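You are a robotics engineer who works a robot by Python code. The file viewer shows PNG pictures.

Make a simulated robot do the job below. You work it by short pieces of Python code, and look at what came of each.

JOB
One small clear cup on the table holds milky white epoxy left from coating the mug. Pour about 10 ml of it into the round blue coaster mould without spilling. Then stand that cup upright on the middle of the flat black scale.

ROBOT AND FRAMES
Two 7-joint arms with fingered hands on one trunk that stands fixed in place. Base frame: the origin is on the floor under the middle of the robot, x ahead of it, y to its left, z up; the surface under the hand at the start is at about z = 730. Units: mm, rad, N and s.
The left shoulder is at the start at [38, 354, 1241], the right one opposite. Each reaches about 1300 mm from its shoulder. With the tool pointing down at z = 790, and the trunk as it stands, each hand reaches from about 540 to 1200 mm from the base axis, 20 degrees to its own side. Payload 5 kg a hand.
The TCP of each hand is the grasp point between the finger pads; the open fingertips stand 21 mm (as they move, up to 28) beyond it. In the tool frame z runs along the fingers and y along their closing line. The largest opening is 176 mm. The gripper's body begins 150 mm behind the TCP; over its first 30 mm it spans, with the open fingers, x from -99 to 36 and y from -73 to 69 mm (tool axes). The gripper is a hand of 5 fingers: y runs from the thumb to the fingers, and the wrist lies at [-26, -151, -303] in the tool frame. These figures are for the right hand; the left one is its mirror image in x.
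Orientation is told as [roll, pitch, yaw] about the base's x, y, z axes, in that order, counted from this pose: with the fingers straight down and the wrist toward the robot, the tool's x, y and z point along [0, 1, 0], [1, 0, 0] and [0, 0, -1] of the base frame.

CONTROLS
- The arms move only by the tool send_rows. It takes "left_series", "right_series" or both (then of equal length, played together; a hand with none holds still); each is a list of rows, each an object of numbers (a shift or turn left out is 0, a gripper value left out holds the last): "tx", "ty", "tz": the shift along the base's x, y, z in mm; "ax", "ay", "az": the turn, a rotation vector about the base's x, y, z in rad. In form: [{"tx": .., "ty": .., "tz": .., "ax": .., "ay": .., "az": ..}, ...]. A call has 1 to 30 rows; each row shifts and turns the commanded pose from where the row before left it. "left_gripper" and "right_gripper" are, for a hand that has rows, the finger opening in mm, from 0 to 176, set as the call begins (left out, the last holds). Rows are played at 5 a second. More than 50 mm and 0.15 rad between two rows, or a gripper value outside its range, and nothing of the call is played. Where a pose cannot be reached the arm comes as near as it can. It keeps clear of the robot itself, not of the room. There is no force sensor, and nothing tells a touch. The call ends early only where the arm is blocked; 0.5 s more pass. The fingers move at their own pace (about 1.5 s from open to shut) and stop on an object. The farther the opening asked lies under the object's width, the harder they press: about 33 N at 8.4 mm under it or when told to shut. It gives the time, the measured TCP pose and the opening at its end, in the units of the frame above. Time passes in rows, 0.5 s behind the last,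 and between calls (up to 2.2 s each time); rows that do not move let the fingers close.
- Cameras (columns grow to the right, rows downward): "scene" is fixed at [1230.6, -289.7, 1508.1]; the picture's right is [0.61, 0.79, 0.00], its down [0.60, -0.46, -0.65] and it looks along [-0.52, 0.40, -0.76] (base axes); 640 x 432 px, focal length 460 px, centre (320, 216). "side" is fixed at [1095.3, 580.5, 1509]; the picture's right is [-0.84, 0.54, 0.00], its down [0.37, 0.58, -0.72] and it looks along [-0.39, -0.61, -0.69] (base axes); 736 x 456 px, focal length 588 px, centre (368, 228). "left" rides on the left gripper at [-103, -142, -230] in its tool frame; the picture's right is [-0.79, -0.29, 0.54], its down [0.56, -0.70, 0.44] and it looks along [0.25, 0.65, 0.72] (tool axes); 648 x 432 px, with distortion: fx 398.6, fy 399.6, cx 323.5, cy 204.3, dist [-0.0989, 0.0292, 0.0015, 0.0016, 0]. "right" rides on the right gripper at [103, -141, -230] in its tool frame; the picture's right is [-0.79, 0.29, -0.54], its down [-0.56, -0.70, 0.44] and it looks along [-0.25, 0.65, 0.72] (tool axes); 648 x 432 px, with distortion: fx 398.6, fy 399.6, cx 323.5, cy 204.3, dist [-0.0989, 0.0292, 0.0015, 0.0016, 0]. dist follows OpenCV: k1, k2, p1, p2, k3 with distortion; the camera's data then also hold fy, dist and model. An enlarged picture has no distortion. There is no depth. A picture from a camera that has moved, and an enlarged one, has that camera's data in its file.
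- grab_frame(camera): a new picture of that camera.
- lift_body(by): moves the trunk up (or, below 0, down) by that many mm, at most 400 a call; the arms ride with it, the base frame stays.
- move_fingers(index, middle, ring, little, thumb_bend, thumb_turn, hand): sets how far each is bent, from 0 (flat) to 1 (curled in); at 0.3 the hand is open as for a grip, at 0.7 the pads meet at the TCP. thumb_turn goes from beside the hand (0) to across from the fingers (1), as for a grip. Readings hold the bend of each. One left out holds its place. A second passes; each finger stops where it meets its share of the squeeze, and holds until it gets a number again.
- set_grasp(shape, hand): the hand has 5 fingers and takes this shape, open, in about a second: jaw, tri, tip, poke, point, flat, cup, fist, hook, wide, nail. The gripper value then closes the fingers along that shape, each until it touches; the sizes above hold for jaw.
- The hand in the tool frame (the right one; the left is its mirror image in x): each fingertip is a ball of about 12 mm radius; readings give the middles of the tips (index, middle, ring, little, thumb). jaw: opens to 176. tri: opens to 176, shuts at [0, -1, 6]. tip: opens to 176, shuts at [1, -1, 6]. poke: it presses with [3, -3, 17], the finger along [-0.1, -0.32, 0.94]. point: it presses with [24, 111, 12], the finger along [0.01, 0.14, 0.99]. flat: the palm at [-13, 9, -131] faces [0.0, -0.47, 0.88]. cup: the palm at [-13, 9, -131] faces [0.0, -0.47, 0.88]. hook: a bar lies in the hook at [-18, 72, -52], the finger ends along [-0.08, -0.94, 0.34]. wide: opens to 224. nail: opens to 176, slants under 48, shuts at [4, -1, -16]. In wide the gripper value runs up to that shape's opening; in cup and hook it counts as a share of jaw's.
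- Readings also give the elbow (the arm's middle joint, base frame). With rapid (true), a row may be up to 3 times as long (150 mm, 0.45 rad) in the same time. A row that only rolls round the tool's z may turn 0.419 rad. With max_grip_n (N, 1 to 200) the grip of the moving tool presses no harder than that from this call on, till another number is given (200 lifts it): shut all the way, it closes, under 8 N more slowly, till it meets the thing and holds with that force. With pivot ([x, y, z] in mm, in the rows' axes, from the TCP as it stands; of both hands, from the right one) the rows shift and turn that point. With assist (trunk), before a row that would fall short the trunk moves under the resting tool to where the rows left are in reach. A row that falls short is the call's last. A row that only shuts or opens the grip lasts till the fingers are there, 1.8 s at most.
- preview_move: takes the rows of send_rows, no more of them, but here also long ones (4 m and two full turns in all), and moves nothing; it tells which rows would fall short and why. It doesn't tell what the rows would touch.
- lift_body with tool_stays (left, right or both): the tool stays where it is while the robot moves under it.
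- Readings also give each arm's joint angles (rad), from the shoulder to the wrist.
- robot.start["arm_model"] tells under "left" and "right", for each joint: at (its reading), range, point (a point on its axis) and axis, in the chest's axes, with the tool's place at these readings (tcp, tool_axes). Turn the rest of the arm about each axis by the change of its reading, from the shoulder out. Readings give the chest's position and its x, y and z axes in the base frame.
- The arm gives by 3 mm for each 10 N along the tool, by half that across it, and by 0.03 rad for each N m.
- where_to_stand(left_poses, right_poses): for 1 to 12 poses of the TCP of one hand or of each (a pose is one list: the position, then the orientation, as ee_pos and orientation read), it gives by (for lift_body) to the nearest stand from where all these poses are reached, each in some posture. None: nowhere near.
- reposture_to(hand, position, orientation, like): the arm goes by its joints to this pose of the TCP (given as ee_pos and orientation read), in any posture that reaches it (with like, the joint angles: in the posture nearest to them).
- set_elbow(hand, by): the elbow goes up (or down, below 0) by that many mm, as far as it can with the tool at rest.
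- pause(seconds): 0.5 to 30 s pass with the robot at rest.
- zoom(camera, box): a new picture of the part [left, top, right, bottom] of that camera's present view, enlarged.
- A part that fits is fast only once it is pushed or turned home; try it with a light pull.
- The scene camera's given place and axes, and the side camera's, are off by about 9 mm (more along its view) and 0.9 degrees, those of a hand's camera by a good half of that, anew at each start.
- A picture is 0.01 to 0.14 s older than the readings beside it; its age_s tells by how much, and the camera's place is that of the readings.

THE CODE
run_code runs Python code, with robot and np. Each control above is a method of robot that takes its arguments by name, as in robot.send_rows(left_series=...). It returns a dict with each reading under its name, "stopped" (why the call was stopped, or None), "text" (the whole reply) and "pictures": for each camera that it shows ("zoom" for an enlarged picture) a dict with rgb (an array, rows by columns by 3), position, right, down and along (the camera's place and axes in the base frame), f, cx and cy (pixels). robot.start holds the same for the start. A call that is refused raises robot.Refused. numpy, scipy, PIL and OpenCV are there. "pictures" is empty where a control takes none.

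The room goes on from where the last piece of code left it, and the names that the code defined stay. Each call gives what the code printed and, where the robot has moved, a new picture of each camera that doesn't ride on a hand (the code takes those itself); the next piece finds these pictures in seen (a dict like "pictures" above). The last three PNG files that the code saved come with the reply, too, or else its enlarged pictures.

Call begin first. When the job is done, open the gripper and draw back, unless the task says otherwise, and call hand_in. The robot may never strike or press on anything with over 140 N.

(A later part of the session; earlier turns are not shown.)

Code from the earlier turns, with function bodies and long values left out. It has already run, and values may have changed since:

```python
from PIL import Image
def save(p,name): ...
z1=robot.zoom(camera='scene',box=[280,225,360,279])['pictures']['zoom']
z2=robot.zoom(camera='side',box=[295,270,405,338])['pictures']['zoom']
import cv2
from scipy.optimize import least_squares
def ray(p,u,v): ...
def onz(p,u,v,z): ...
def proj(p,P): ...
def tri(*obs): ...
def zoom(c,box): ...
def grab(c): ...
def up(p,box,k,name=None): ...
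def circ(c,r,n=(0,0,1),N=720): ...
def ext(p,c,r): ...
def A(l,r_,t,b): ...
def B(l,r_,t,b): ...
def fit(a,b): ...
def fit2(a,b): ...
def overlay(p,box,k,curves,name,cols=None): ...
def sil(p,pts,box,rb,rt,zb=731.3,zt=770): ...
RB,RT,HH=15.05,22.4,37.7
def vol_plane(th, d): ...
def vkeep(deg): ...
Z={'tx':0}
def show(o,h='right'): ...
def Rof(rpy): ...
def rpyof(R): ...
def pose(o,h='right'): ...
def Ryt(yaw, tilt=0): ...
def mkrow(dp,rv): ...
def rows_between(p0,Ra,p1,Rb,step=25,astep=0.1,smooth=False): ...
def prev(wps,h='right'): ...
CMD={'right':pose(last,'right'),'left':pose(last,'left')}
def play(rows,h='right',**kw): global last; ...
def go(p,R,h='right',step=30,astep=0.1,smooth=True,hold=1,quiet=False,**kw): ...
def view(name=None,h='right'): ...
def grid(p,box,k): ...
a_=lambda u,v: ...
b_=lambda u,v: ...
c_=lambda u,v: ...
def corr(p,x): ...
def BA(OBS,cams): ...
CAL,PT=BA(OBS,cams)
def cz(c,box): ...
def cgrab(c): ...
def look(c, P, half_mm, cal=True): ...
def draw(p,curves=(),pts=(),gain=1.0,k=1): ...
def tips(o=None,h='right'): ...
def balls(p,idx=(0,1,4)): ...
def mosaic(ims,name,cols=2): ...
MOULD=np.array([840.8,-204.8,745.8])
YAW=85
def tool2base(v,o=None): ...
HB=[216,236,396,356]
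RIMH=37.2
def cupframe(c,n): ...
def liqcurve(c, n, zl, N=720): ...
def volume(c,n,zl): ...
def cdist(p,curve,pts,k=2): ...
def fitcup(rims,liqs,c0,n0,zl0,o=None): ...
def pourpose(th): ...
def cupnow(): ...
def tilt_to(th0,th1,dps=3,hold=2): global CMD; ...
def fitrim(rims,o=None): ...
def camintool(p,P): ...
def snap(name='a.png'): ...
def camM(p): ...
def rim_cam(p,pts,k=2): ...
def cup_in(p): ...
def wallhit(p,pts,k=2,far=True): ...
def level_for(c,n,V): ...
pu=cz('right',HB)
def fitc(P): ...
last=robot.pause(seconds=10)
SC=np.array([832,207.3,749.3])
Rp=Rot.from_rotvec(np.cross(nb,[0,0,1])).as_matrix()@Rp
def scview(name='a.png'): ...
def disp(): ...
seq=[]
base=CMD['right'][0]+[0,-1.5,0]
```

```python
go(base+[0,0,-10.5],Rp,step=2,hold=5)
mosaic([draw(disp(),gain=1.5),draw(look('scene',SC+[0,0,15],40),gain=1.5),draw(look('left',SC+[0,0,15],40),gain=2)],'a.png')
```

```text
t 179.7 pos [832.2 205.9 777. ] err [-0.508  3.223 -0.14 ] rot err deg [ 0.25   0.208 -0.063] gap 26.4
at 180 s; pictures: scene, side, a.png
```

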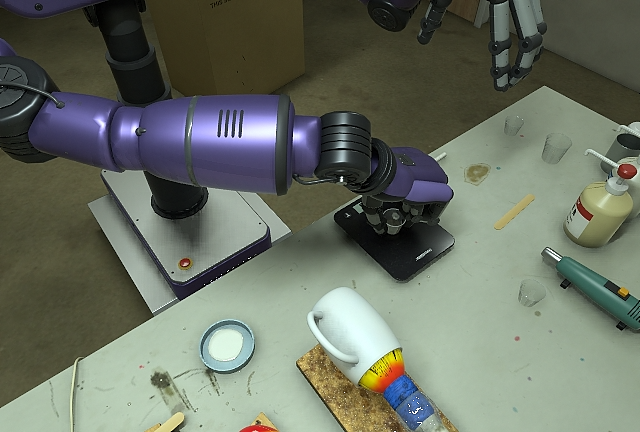

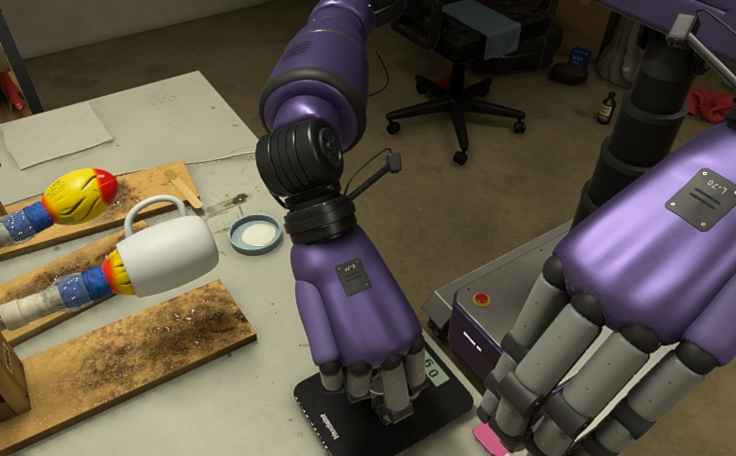

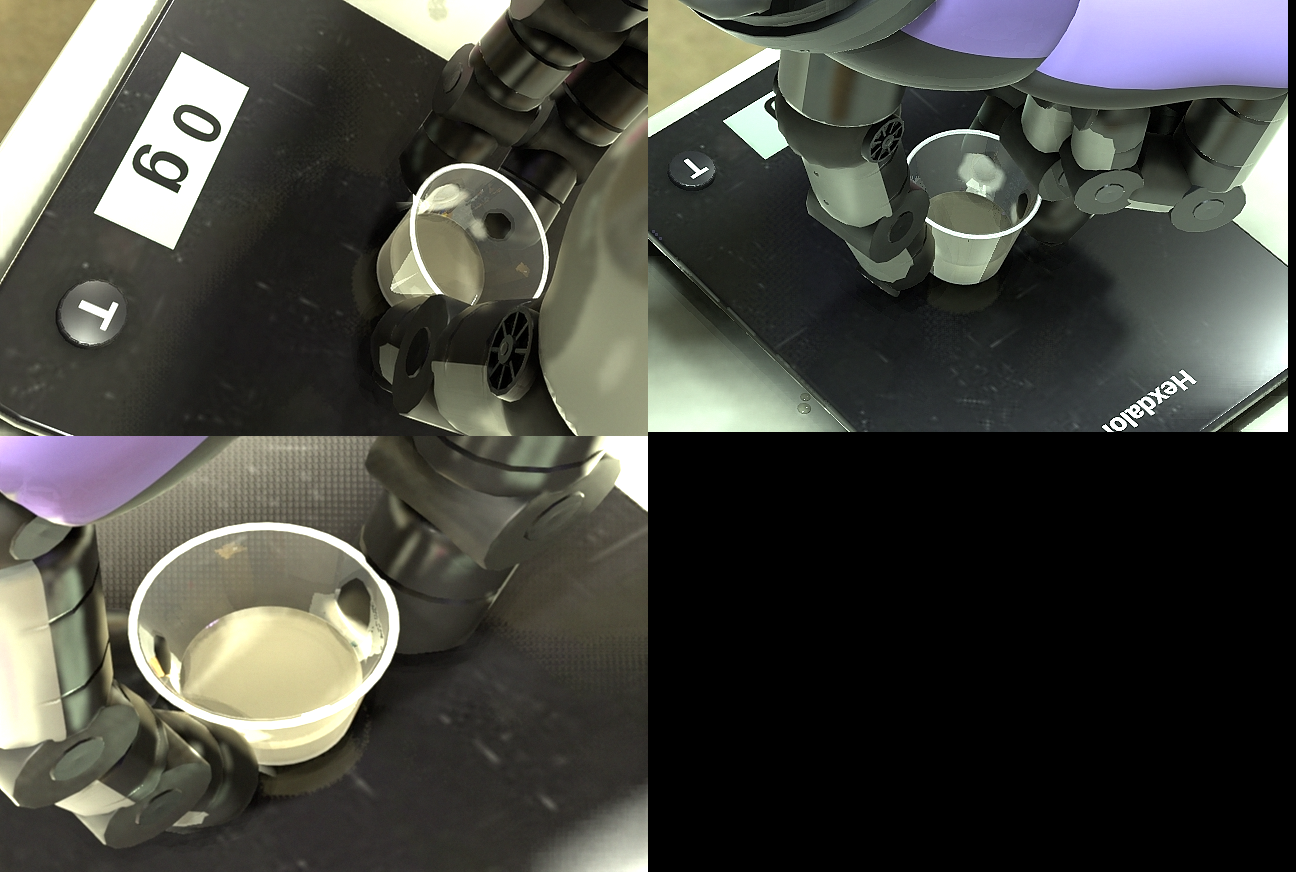

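```python
def trio(): return [cz('right',HB),look('scene',SC+[0,0,15],40),look('left',SC+[0,0,15],40)]
A0=trio()
go(base+[0,0,-11.7],Rp,step=2,hold=6)
A1=trio()
def shift(a,b,box):
    g=lambda p:cv2.cvtColor(p['rgb'],cv2.COLOR_RGB2GRAY)[box[1]:box[3],box[0]:box[2]].astype('float32')
    W=np.eye(2,3,dtype='float32');cv2.findTransformECC(g(a),g(b),W,cv2.MOTION_TRANSLATION);return W[:,2]
print('cup in hand cam',shift(A0[0],A1[0],(400,180,520,280)))
print('left cam: cup',shift(A0[2],A1[2],(200,250,380,300)),'thumb',shift(A0[2],A1[2],(470,20,600,130)))
mosaic([draw(disp(),gain=1.5),draw(A1[1],gain=1.5),draw(A1[2],gain=2.5),draw(A1[0],gain=1.5)],'a.png')
```

```text
t 181.2 pos [830.7 206.1 775.7] err [-2.008  3.423 -0.24 ] rot err deg [ 0.25   0.208 -0.063] gap 26.4
cup in hand cam [ 0.311 -0.643]
left cam: cup [-2.125  2.445] thumb [-2.346  2.455]
at 181 s; pictures: scene, side, a.png
```

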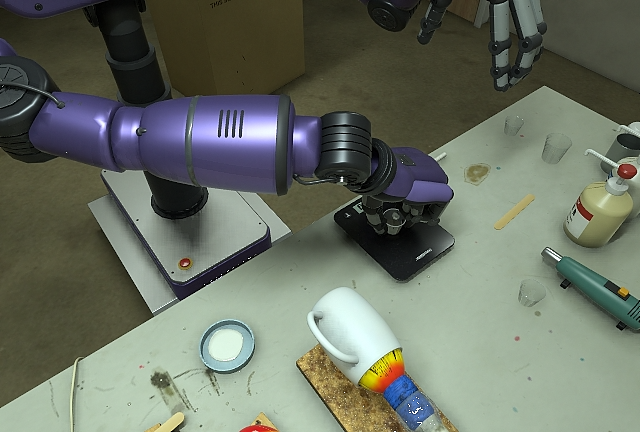

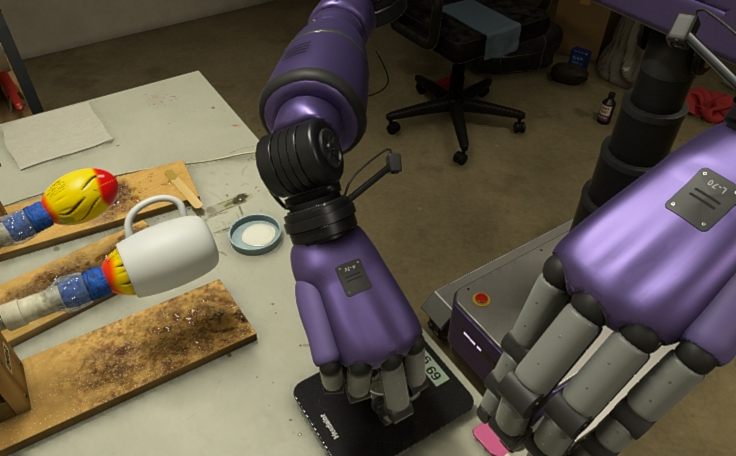

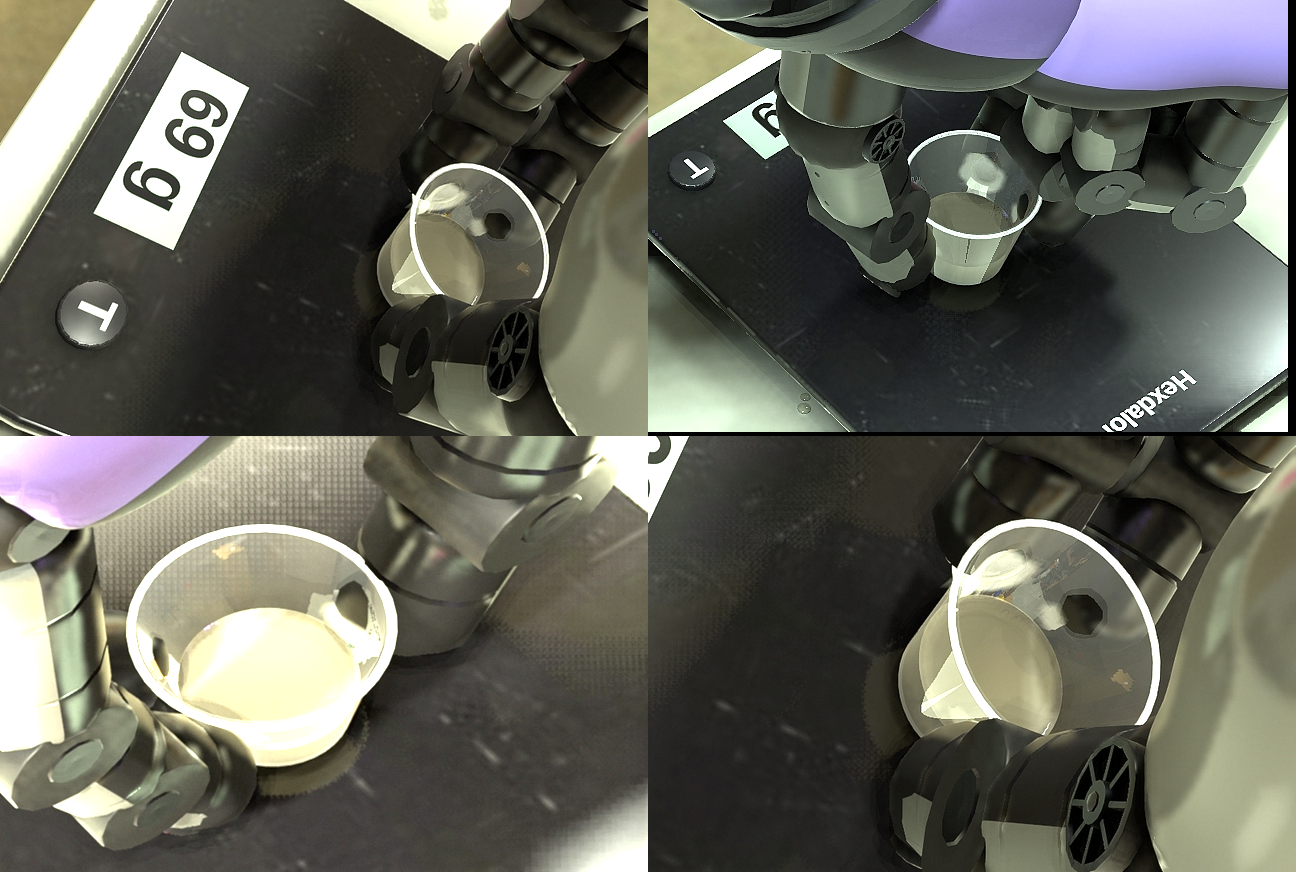

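```python
o=play([Z]*5,right_gripper=44);show(o)
o=play([Z]*5,right_gripper=72);show(o)
A1=trio()
mosaic([draw(disp(),gain=1.5),draw(A1[1],gain=1.5),draw(A1[2],gain=1.8),draw(A1[0],gain=1.5)],'a.png')
```

```text
None 183.2 [830.7, 206.1, 775.5] [0.022, -0.037, 1.482] gap 43.4 [0.6, 0.6, 0.95, 0.96, 0.6, 1.0] [[15.8, 34.3, 6.6], [-14.8, 33.4, 6.6], [-43.4, -12.9, -96.6], [-62.8, -14.2, -107.6], [0.6, -35.6, 4.8]]
None 185.0 [830.7, 206.0, 775.5] [0.022, -0.037, 1.482] gap 69.2 [0.53, 0.54, 0.95, 0.96, 0.55, 1.0] [[14.8, 47.9, 6.6], [-14.9, 47.9, 7.1], [-43.4, -12.9, -96.6], [-62.8, -14.2, -107.6], [0.6, -49.8, 5.4]]
at 185 s; pictures: scene, side, a.png
```

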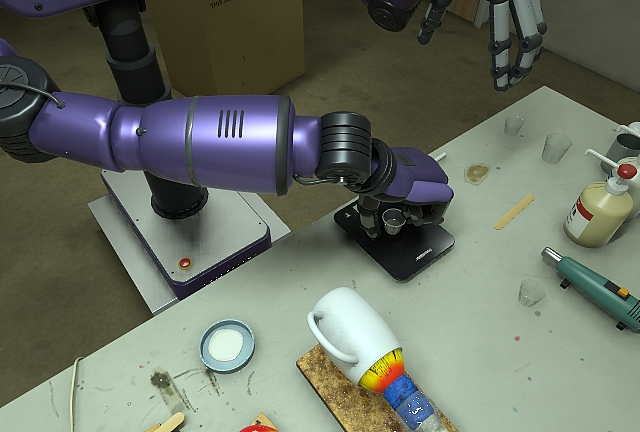

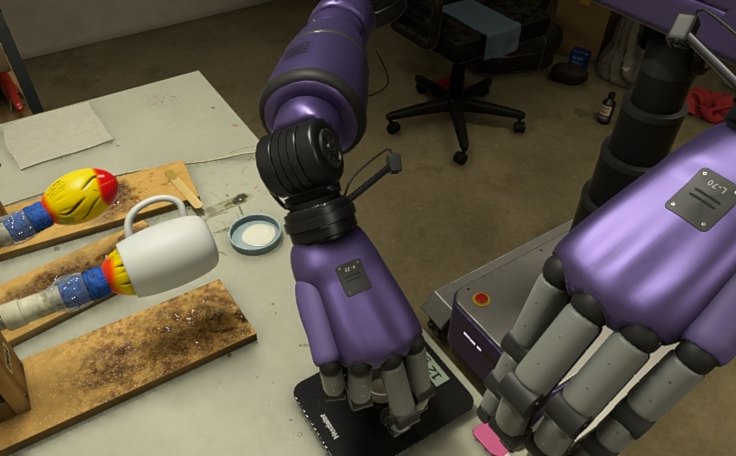

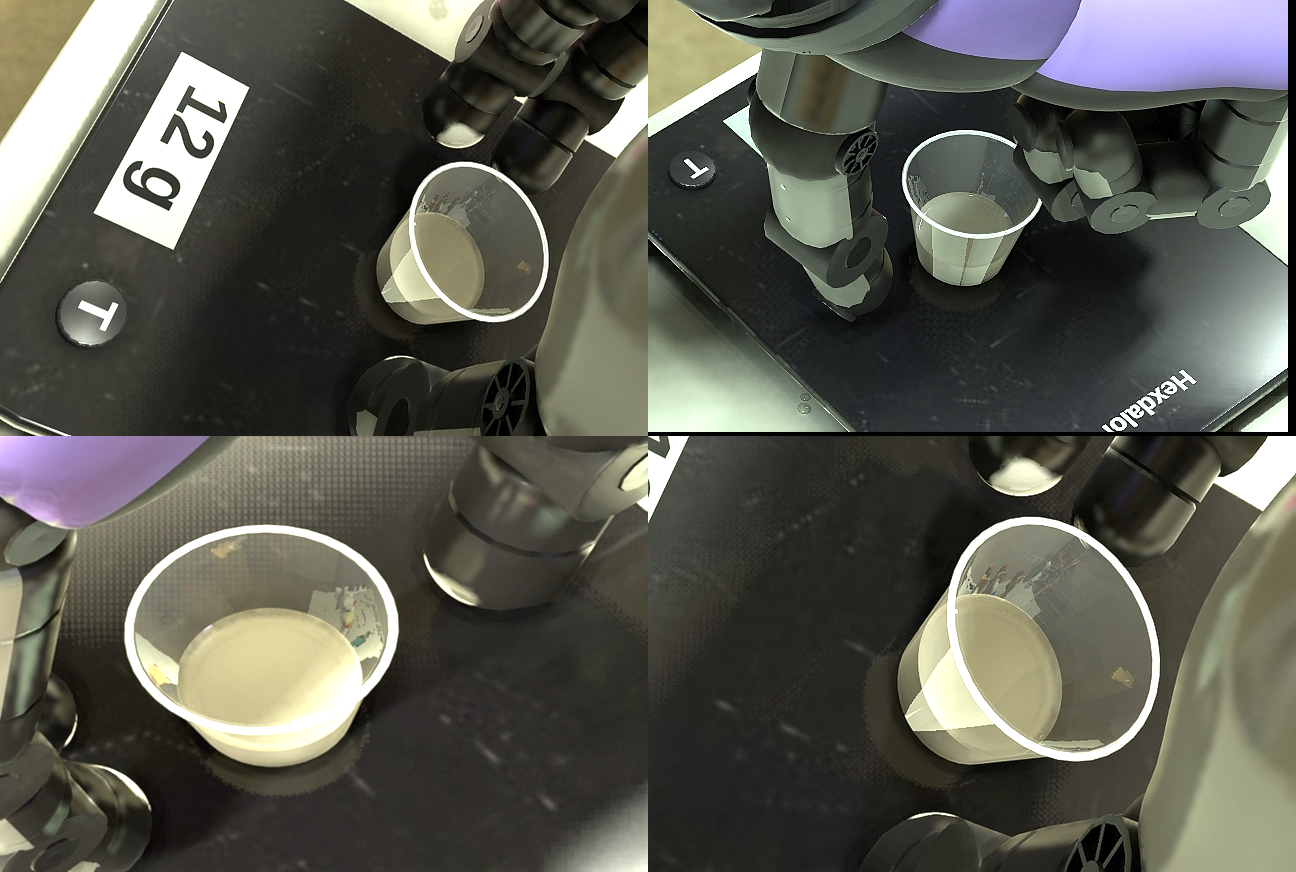

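```python
p0=CMD['right'][0]
go(p0+[0,0,50],Rp,step=10,hold=0)
go(p0+[0,0,150],Ryt(YAW),step=25,hold=0)
go([720,-60,980],Ryt(50),step=30,hold=0)
go([720,-380,1000],Ryt(10),step=30,hold=3,right_gripper=176)
f1=look('scene',SC+[0,0,18],30);f2=look('side',SC+[0,0,18],30)
Image.fromarray(draw(f2,gain=1.5,k=2)).save('a.png')
g_=[look('scene',SC,130),look('side',SC,130),look('scene',MOULD,80),look('side',MOULD,80)]
mosaic([draw(g_[0],[circ(SC,15.4)],gain=1.3),draw(g_[1],[circ(SC,15.4)],gain=1.3),draw(g_[2],gain=1.1),draw(g_[3],gain=1.1)],'b.png')
mosaic([draw(look('scene',[790,-30,730],130)),draw(look('side',[790,-30,730],130)),draw(f1,gain=1.4),draw(grab('right'))],'c.png')
```

```text
t 187.0 pos [830.7 205.5 825.8] err [-2.008  2.823 -0.14 ] rot err deg [ 0.302  0.146 -0.065] gap 69.2
t 188.7 pos [831.4 206.3 923.9] err [-1.308  3.623 -2.04 ] rot err deg [ 0.452 -0.098 -0.145] gap 69.2
t 192.1 pos [717.6 -58.1 979.7] err [-2.4  1.9 -0.3] rot err deg [ 0.542 -0.156 -0.037] gap 69.1
t 196.6 pos [ 718.6 -378.8 1002.8] err [-1.4  1.2  2.8] rot err deg [-0.119 -0.312  0.026] gap 169.2
at 200 s; pictures: scene, side, a.png, b.png, c.png
```

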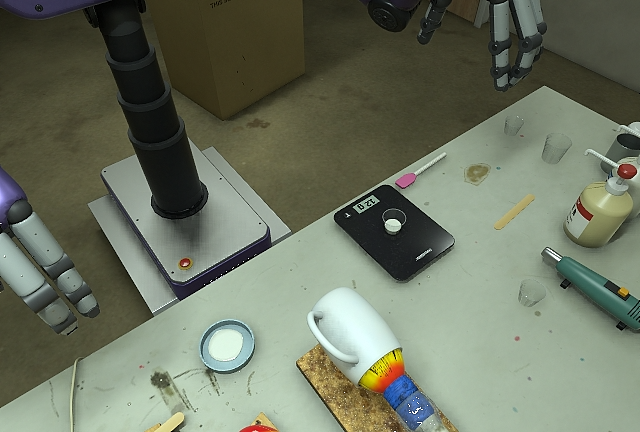

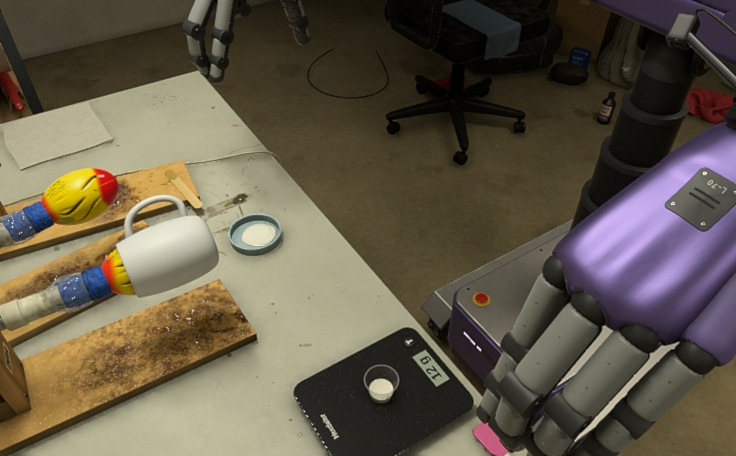

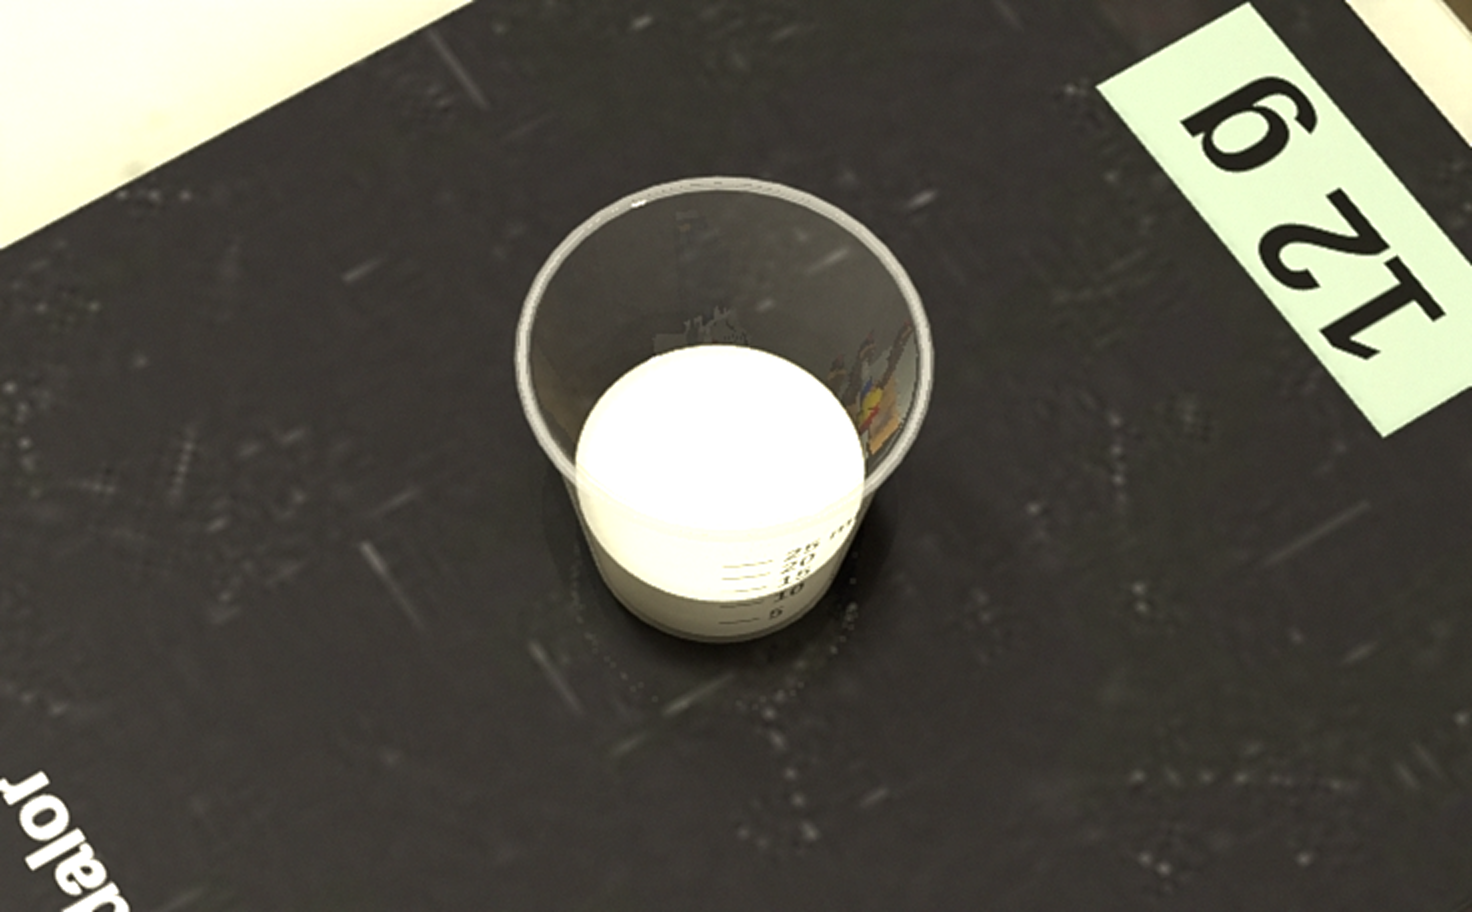

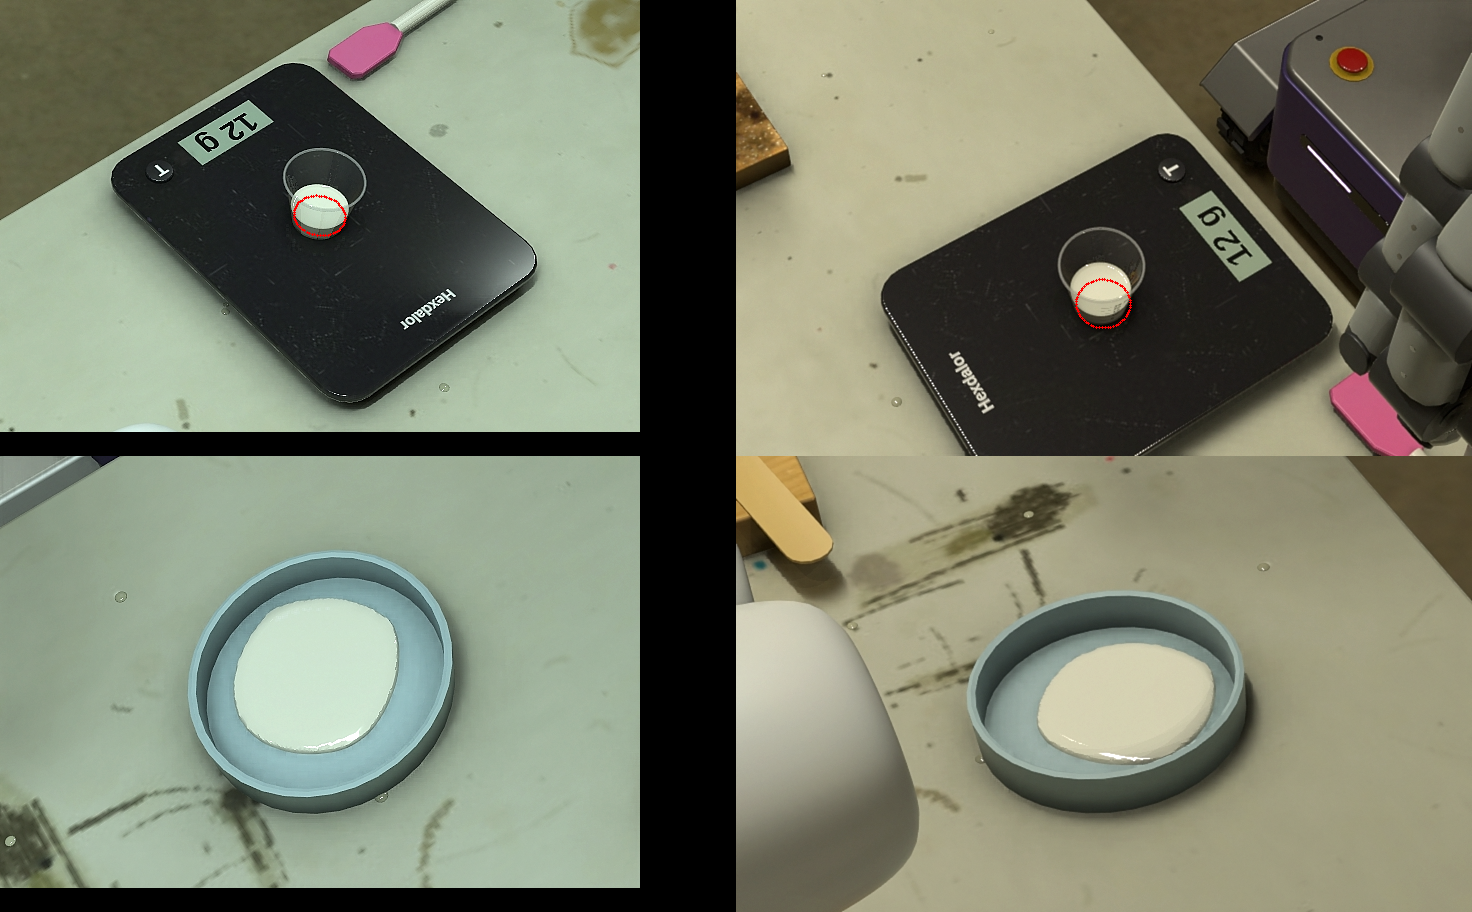

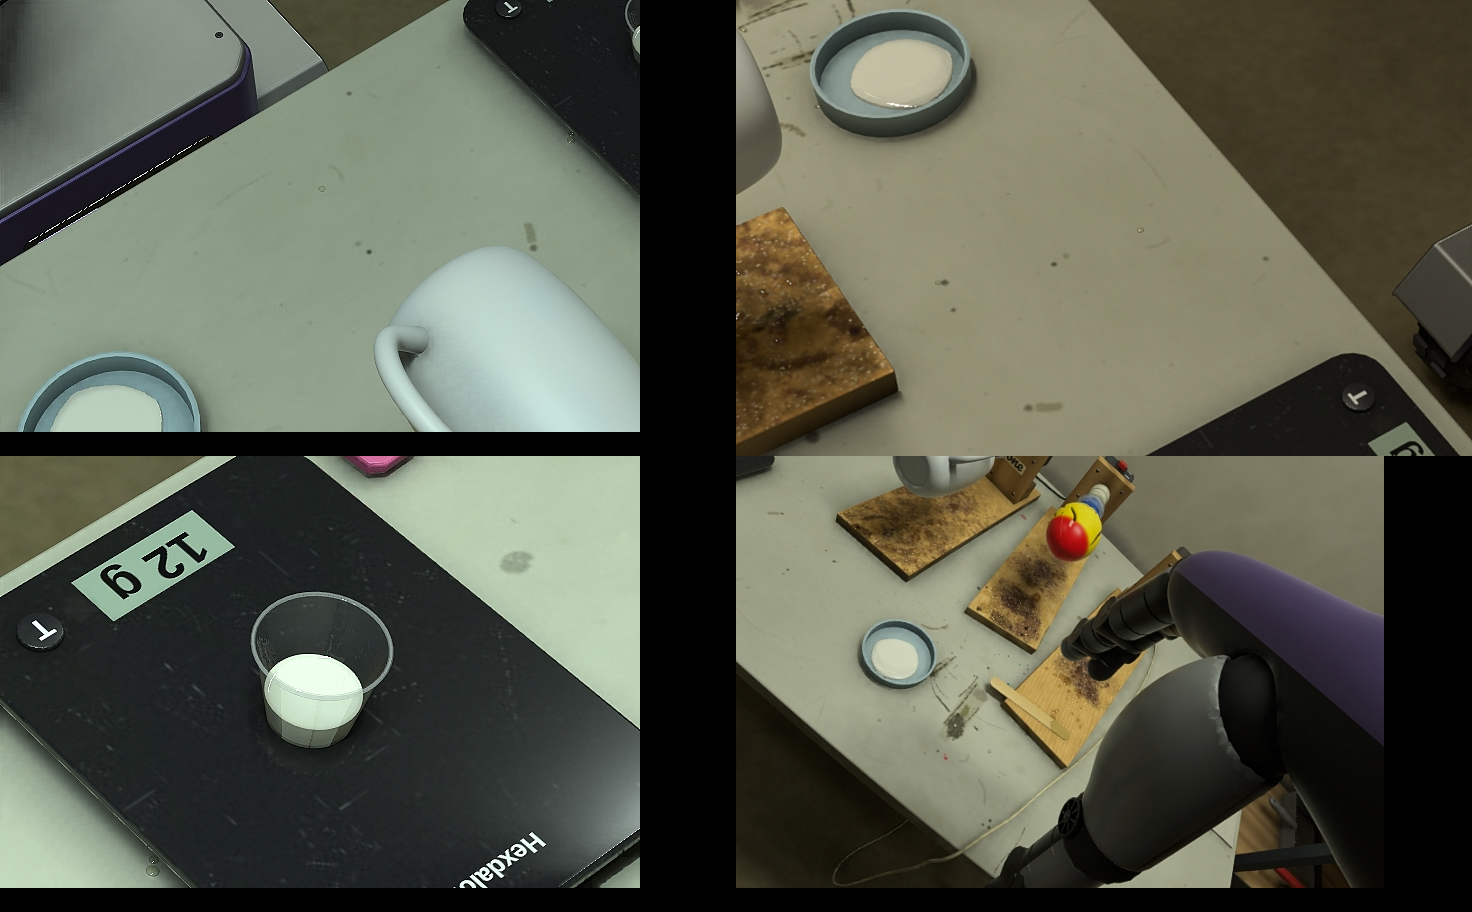

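```python
def edges(p,thr=None):
    g=cv2.GaussianBlur(cv2.cvtColor(p['rgb'],cv2.COLOR_RGB2GRAY).astype('float32'),(0,0),0.6)
    return g
u2,v2=proj(f2,SC+[0,0,20])[0];u1,v1=proj(f1,SC+[0,0,20])[0]
b2=(int(u2)-115,int(v2)-135,int(u2)+115,int(v2)+115);b1=(int(u1)-90,int(v1)-95,int(u1)+90,int(v1)+95)
print(b1,b2)
up(f2,b2,4,'a.png');up(f1,b1,5,'b.png');
```

```text
(230, 120, 410, 310) (253, 90, 483, 340)
at 200 s; pictures: a.png, b.png
```

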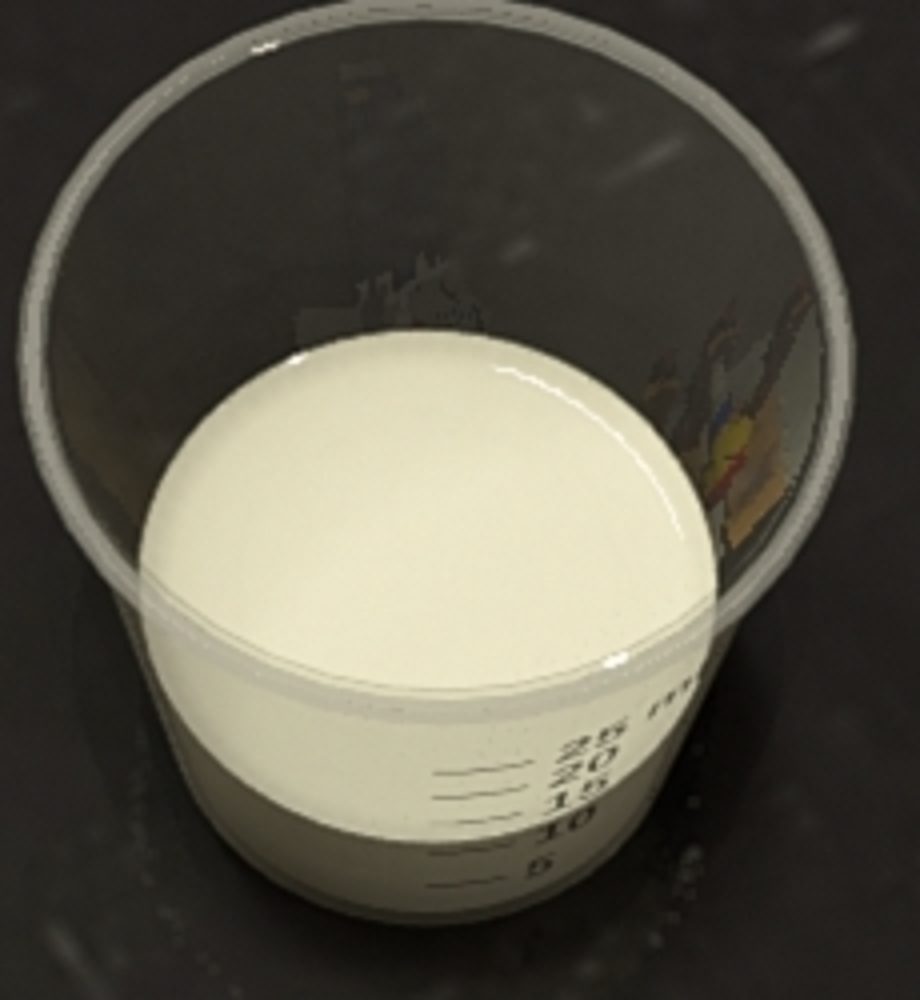

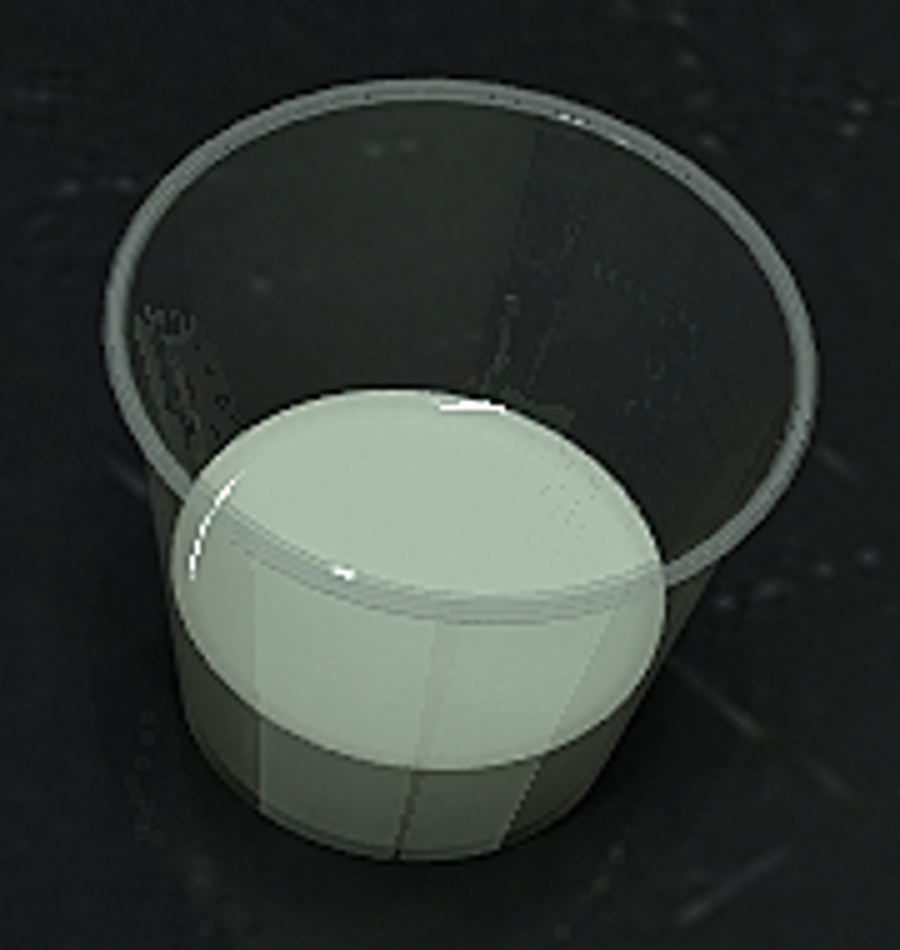

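```python
def E(b,k,l,r_,t,bt): return np.array([b[0]+l/k,b[0]+r_/k,b[1]+t/k,b[1]+bt/k])
def fitx(pa,ea,pb,eb,x0):
    s=least_squares(lambda x:np.r_[ext(pa,x[:3],x[3])-ea,ext(pb,x[:3],x[3])-eb],x0);return s.x,s.fun
rim1=fitx(f2,E(b2,4,19,855,-7,718),f1,E(b1,5,104,819,79,622),[832,207,787,24]);liq1=fitx(f2,E(b2,4,139,718,330,843),f1,E(b1,5,173,667,389,770),[832,207,760,17])
zs,zc=corr(z2,CAL['side']),corr(z1,CAL['scene'])
rim0=fitx(zs,A(62,863,48,664),zc,B(62,840,46,670),[786,39,767,24]);liq0=fitx(zs,A(162,776,291,772),zc,B(156,753,270,757),[786,39,750,19])
for a in (rim0,liq0,rim1,liq1): print(*a)
for rim,liq in((rim0,liq0),(rim1,liq1)):
    d=rim[0][2]-liq[0][2];print('depth',d,'vol',vol_plane(0,RIMH-d),'vol by radius',vol_plane(0,(liq[0][3]-RB)/(RT-RB)*HH))
g=g_[2];hsv=cv2.cvtColor(g['rgb'],cv2.COLOR_RGB2HSV);m=((g['rgb'][...,1].astype(int)-g['rgb'][...,2]>3)&(g['rgb'][...,1]>150)).astype('uint8')
n_,lab=cv2.connectedComponents(m);mm=(lab==lab[220,315]).astype('uint8');cn=max(cv2.findContours(mm,cv2.RETR_EXTERNAL,cv2.CHAIN_APPROX_NONE)[0],key=len)[:,0]
P=np.array([onz(g,u+.5,v+.5,734)[:2] for u,v in cn],'float32');print('puddle area mm2',cv2.contourArea(P))
```

```text
[786.46   39.621 767.872  24.152] [-0.492 -0.241 -0.069  0.839  0.092 -0.828 -0.38  -0.464]
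[786.464  39.679 751.129  18.823] [-0.824  0.064  0.258  0.549 -0.157 -0.607  0.005 -0.867]
[832.49  204.466 786.425  24.232] [-0.799 -1.001  0.224  1.567 -0.924 -1.651 -0.922 -1.872]
[832.588 204.565 761.359  17.164] [-0.775 -0.684  0.659  0.808 -1.022 -1.063 -0.938 -1.325]
depth 16.742466955756868 vol 18.642484094016435 vol by radius 17.511772702913582
depth 25.06630339001981 vol 9.995938425580368 vol by radius 8.817140681890914
puddle area mm2 3009.794317694381
at 200 s; pictures: none, as the robot has not moved
```

```python
CUP2=np.array([832.5,204.5,748.8])
G=CUP2+[0,0,31.5]-1.5*Ryt(YAW)[:,1]
BIAS=np.array([-1.2,2.2,-0.3])
go([720,-60,980],Ryt(50),step=35,hold=0,right_gripper=72)
go(G+[0,0,130]-BIAS,Ryt(YAW),step=30,hold=0)
go(G+[0,0,35]-BIAS,Ryt(YAW),step=20,hold=3)
go(G-BIAS,Ryt(YAW),step=8,hold=3);print(G)
ims=[]
for c_ in('right','scene','side'):
    p=look(c_,CUP2+[0,0,25],55);ims.append(draw(p,[circ(CUP2+[0,0,37.5],24.2)]+balls(p),gain=1.5))
mosaic(ims,'a.png');show(last)
```

```text
t 204.8 pos [719.2 -59.5 979.1] err [-0.8  0.5 -0.9] rot err deg [ 0.    0.   -0.21] gap 71.2
t 208.2 pos [831.7 203.2 911.3] err [-1.869  2.394  0.7  ] rot err deg [ 0.     0.    -0.145] gap 71.2
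t 210.4 pos [832.8 202.2 815.6] err [-0.769  1.394  0.   ] rot err deg [ 0.166 -0.072 -0.088] gap 71.2
t 212.5 pos [832.3 204.2 780.5] err [-1.269  3.394 -0.1  ] rot err deg [ 0.176  0.042 -0.088] gap 71.2
[832.369 203.006 780.3  ]
None 212.5 [832.3, 204.2, 780.5] [0.001, -0.003, 1.482] gap 71.2 [0.54, 0.54, 0.95, 0.96, 0.54, 1.0] [[14.8, 47.9, 6.7], [-14.8, 49.9, 6.8], [-42.3, -12.0, -97.2], [-62.8, -14.2, -107.6], [-0.1, -49.4, 4.4]]
at 213 s; pictures: scene, side, a.png
```

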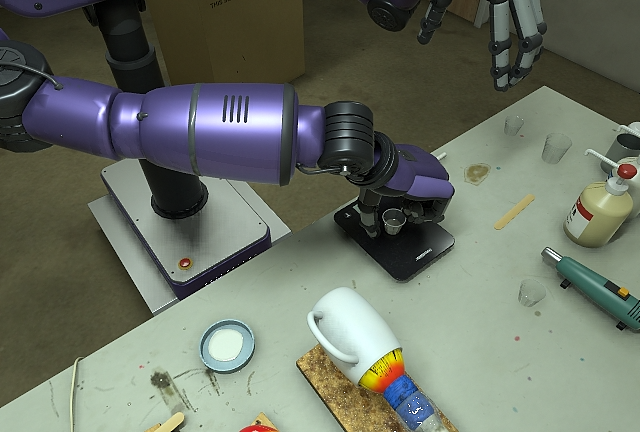

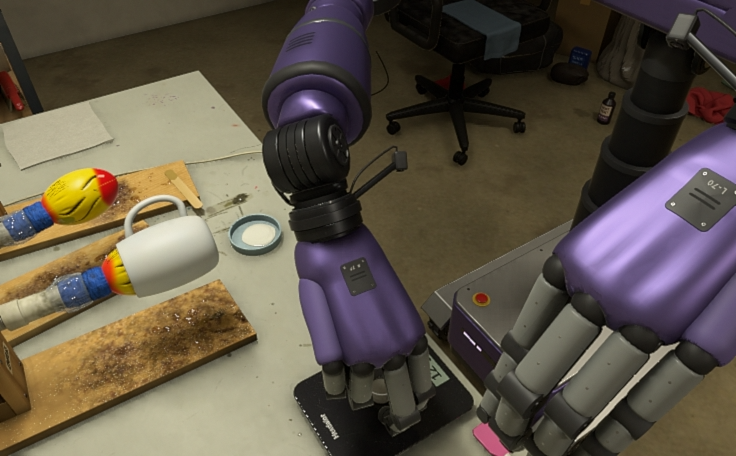

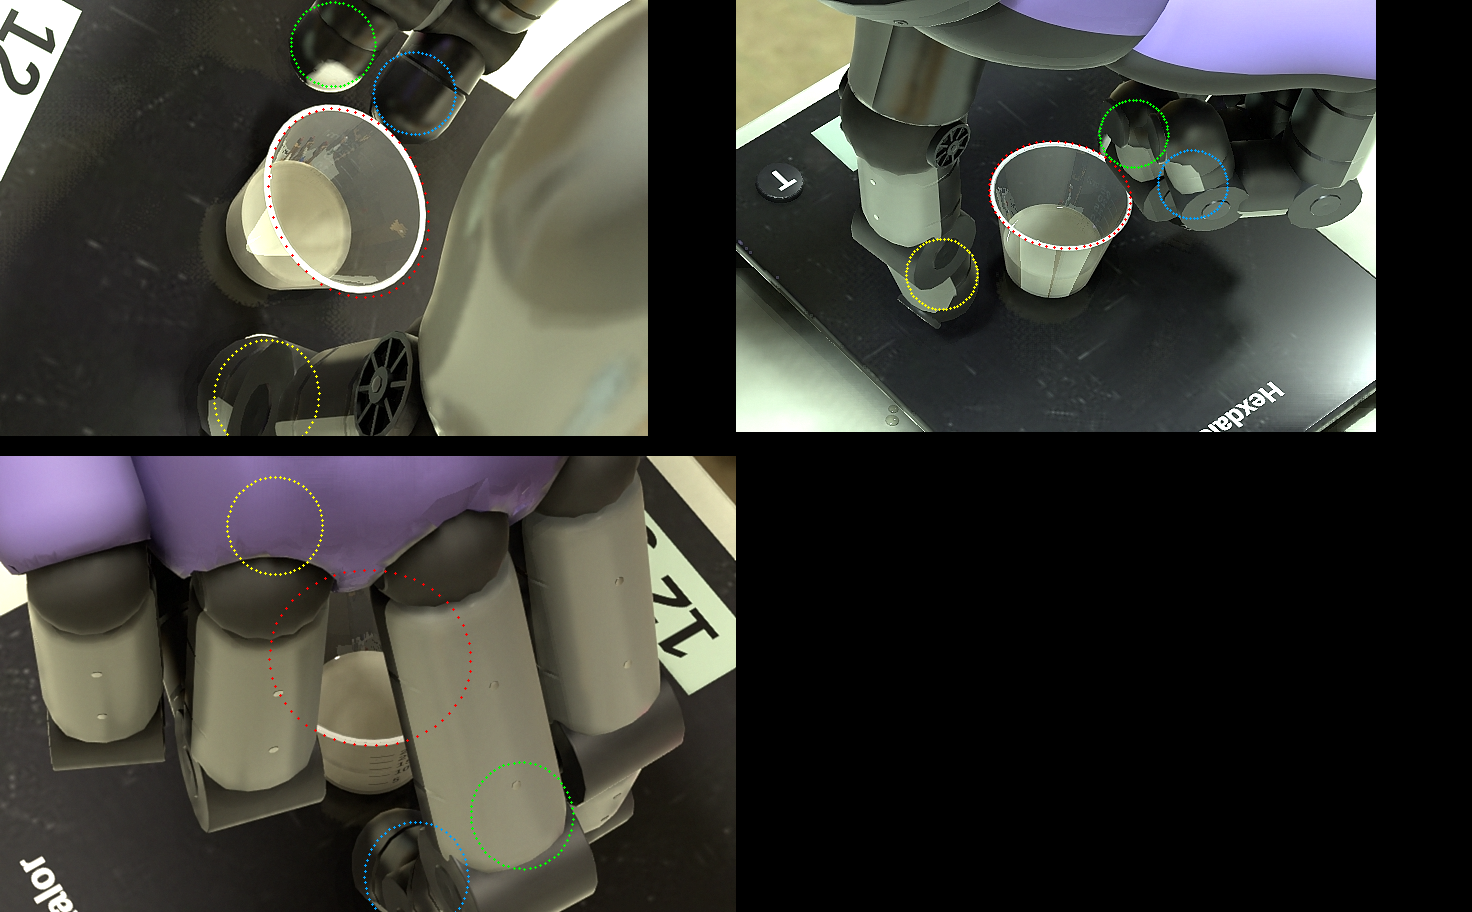

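```python
ref=cz('right',HB)
go(CMD['right'][0]+[0,0,-0.7],Ryt(YAW),hold=3,right_gripper=50,max_grip_n=5)
o=play([Z]*8,right_gripper=0,max_grip_n=5);o=play([Z]*4);show(o)
P0=CMD['right'][0].copy()
go(P0+[0,0,10],Ryt(YAW),step=3,hold=2)
go(P0+[0,0,45],Ryt(YAW),step=8,hold=4);show(last)
pn=cz('right',HB)
Image.fromarray(draw(pn,gain=1.6,k=2)).save('a.png');Image.fromarray(draw(ref,gain=1.6,k=2)).save('b.png')
g=lambda p:cv2.cvtColor(p['rgb'],cv2.COLOR_RGB2GRAY)
Image.fromarray(cv2.resize(np.clip(np.dstack([g(pn),g(pu),g(pu)])*1.5,0,255).astype('uint8'),None,fx=2,fy=2,interpolation=cv2.INTER_CUBIC)).save('c.png')
```

```text
t 214.3 pos [833.4 203.9 778.4] err [-0.169  3.094 -1.5  ] rot err deg [ 0.166 -0.072 -0.088] gap 50.5
None 217.8 [833.4, 203.9, 778.3] [-0.001, -0.003, 1.482] gap 35.0 [0.63, 0.63, 1.0, 1.0, 0.62, 1.0] [[15.1, 28.4, 5.9], [-14.6, 28.4, 8.1], [-43.4, -9.5, -112.1], [-65.5, -9.2, -121.0], [0.4, -31.3, 4.6]]
t 219.5 pos [832.7 203.3 790.6] err [-0.869  2.494  0.7  ] rot err deg [ 0.166 -0.072 -0.088] gap 35.0
t 221.8 pos [832.6 204.  825.8] err [-0.969  3.194  0.9  ] rot err deg [ 0.166 -0.072 -0.088] gap 35.0
None 221.8 [832.6, 204.0, 825.8] [-0.001, -0.003, 1.482] gap 35.0 [0.63, 0.63, 1.0, 1.0, 0.62, 1.0] [[15.1, 28.4, 5.9], [-14.6, 28.4, 8.1], [-43.4, -9.5, -112.1], [-65.5, -9.2, -121.0], [0.4, -31.3, 4.6]]
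at 222 s; pictures: scene, side, a.png, b.png, c.png
```

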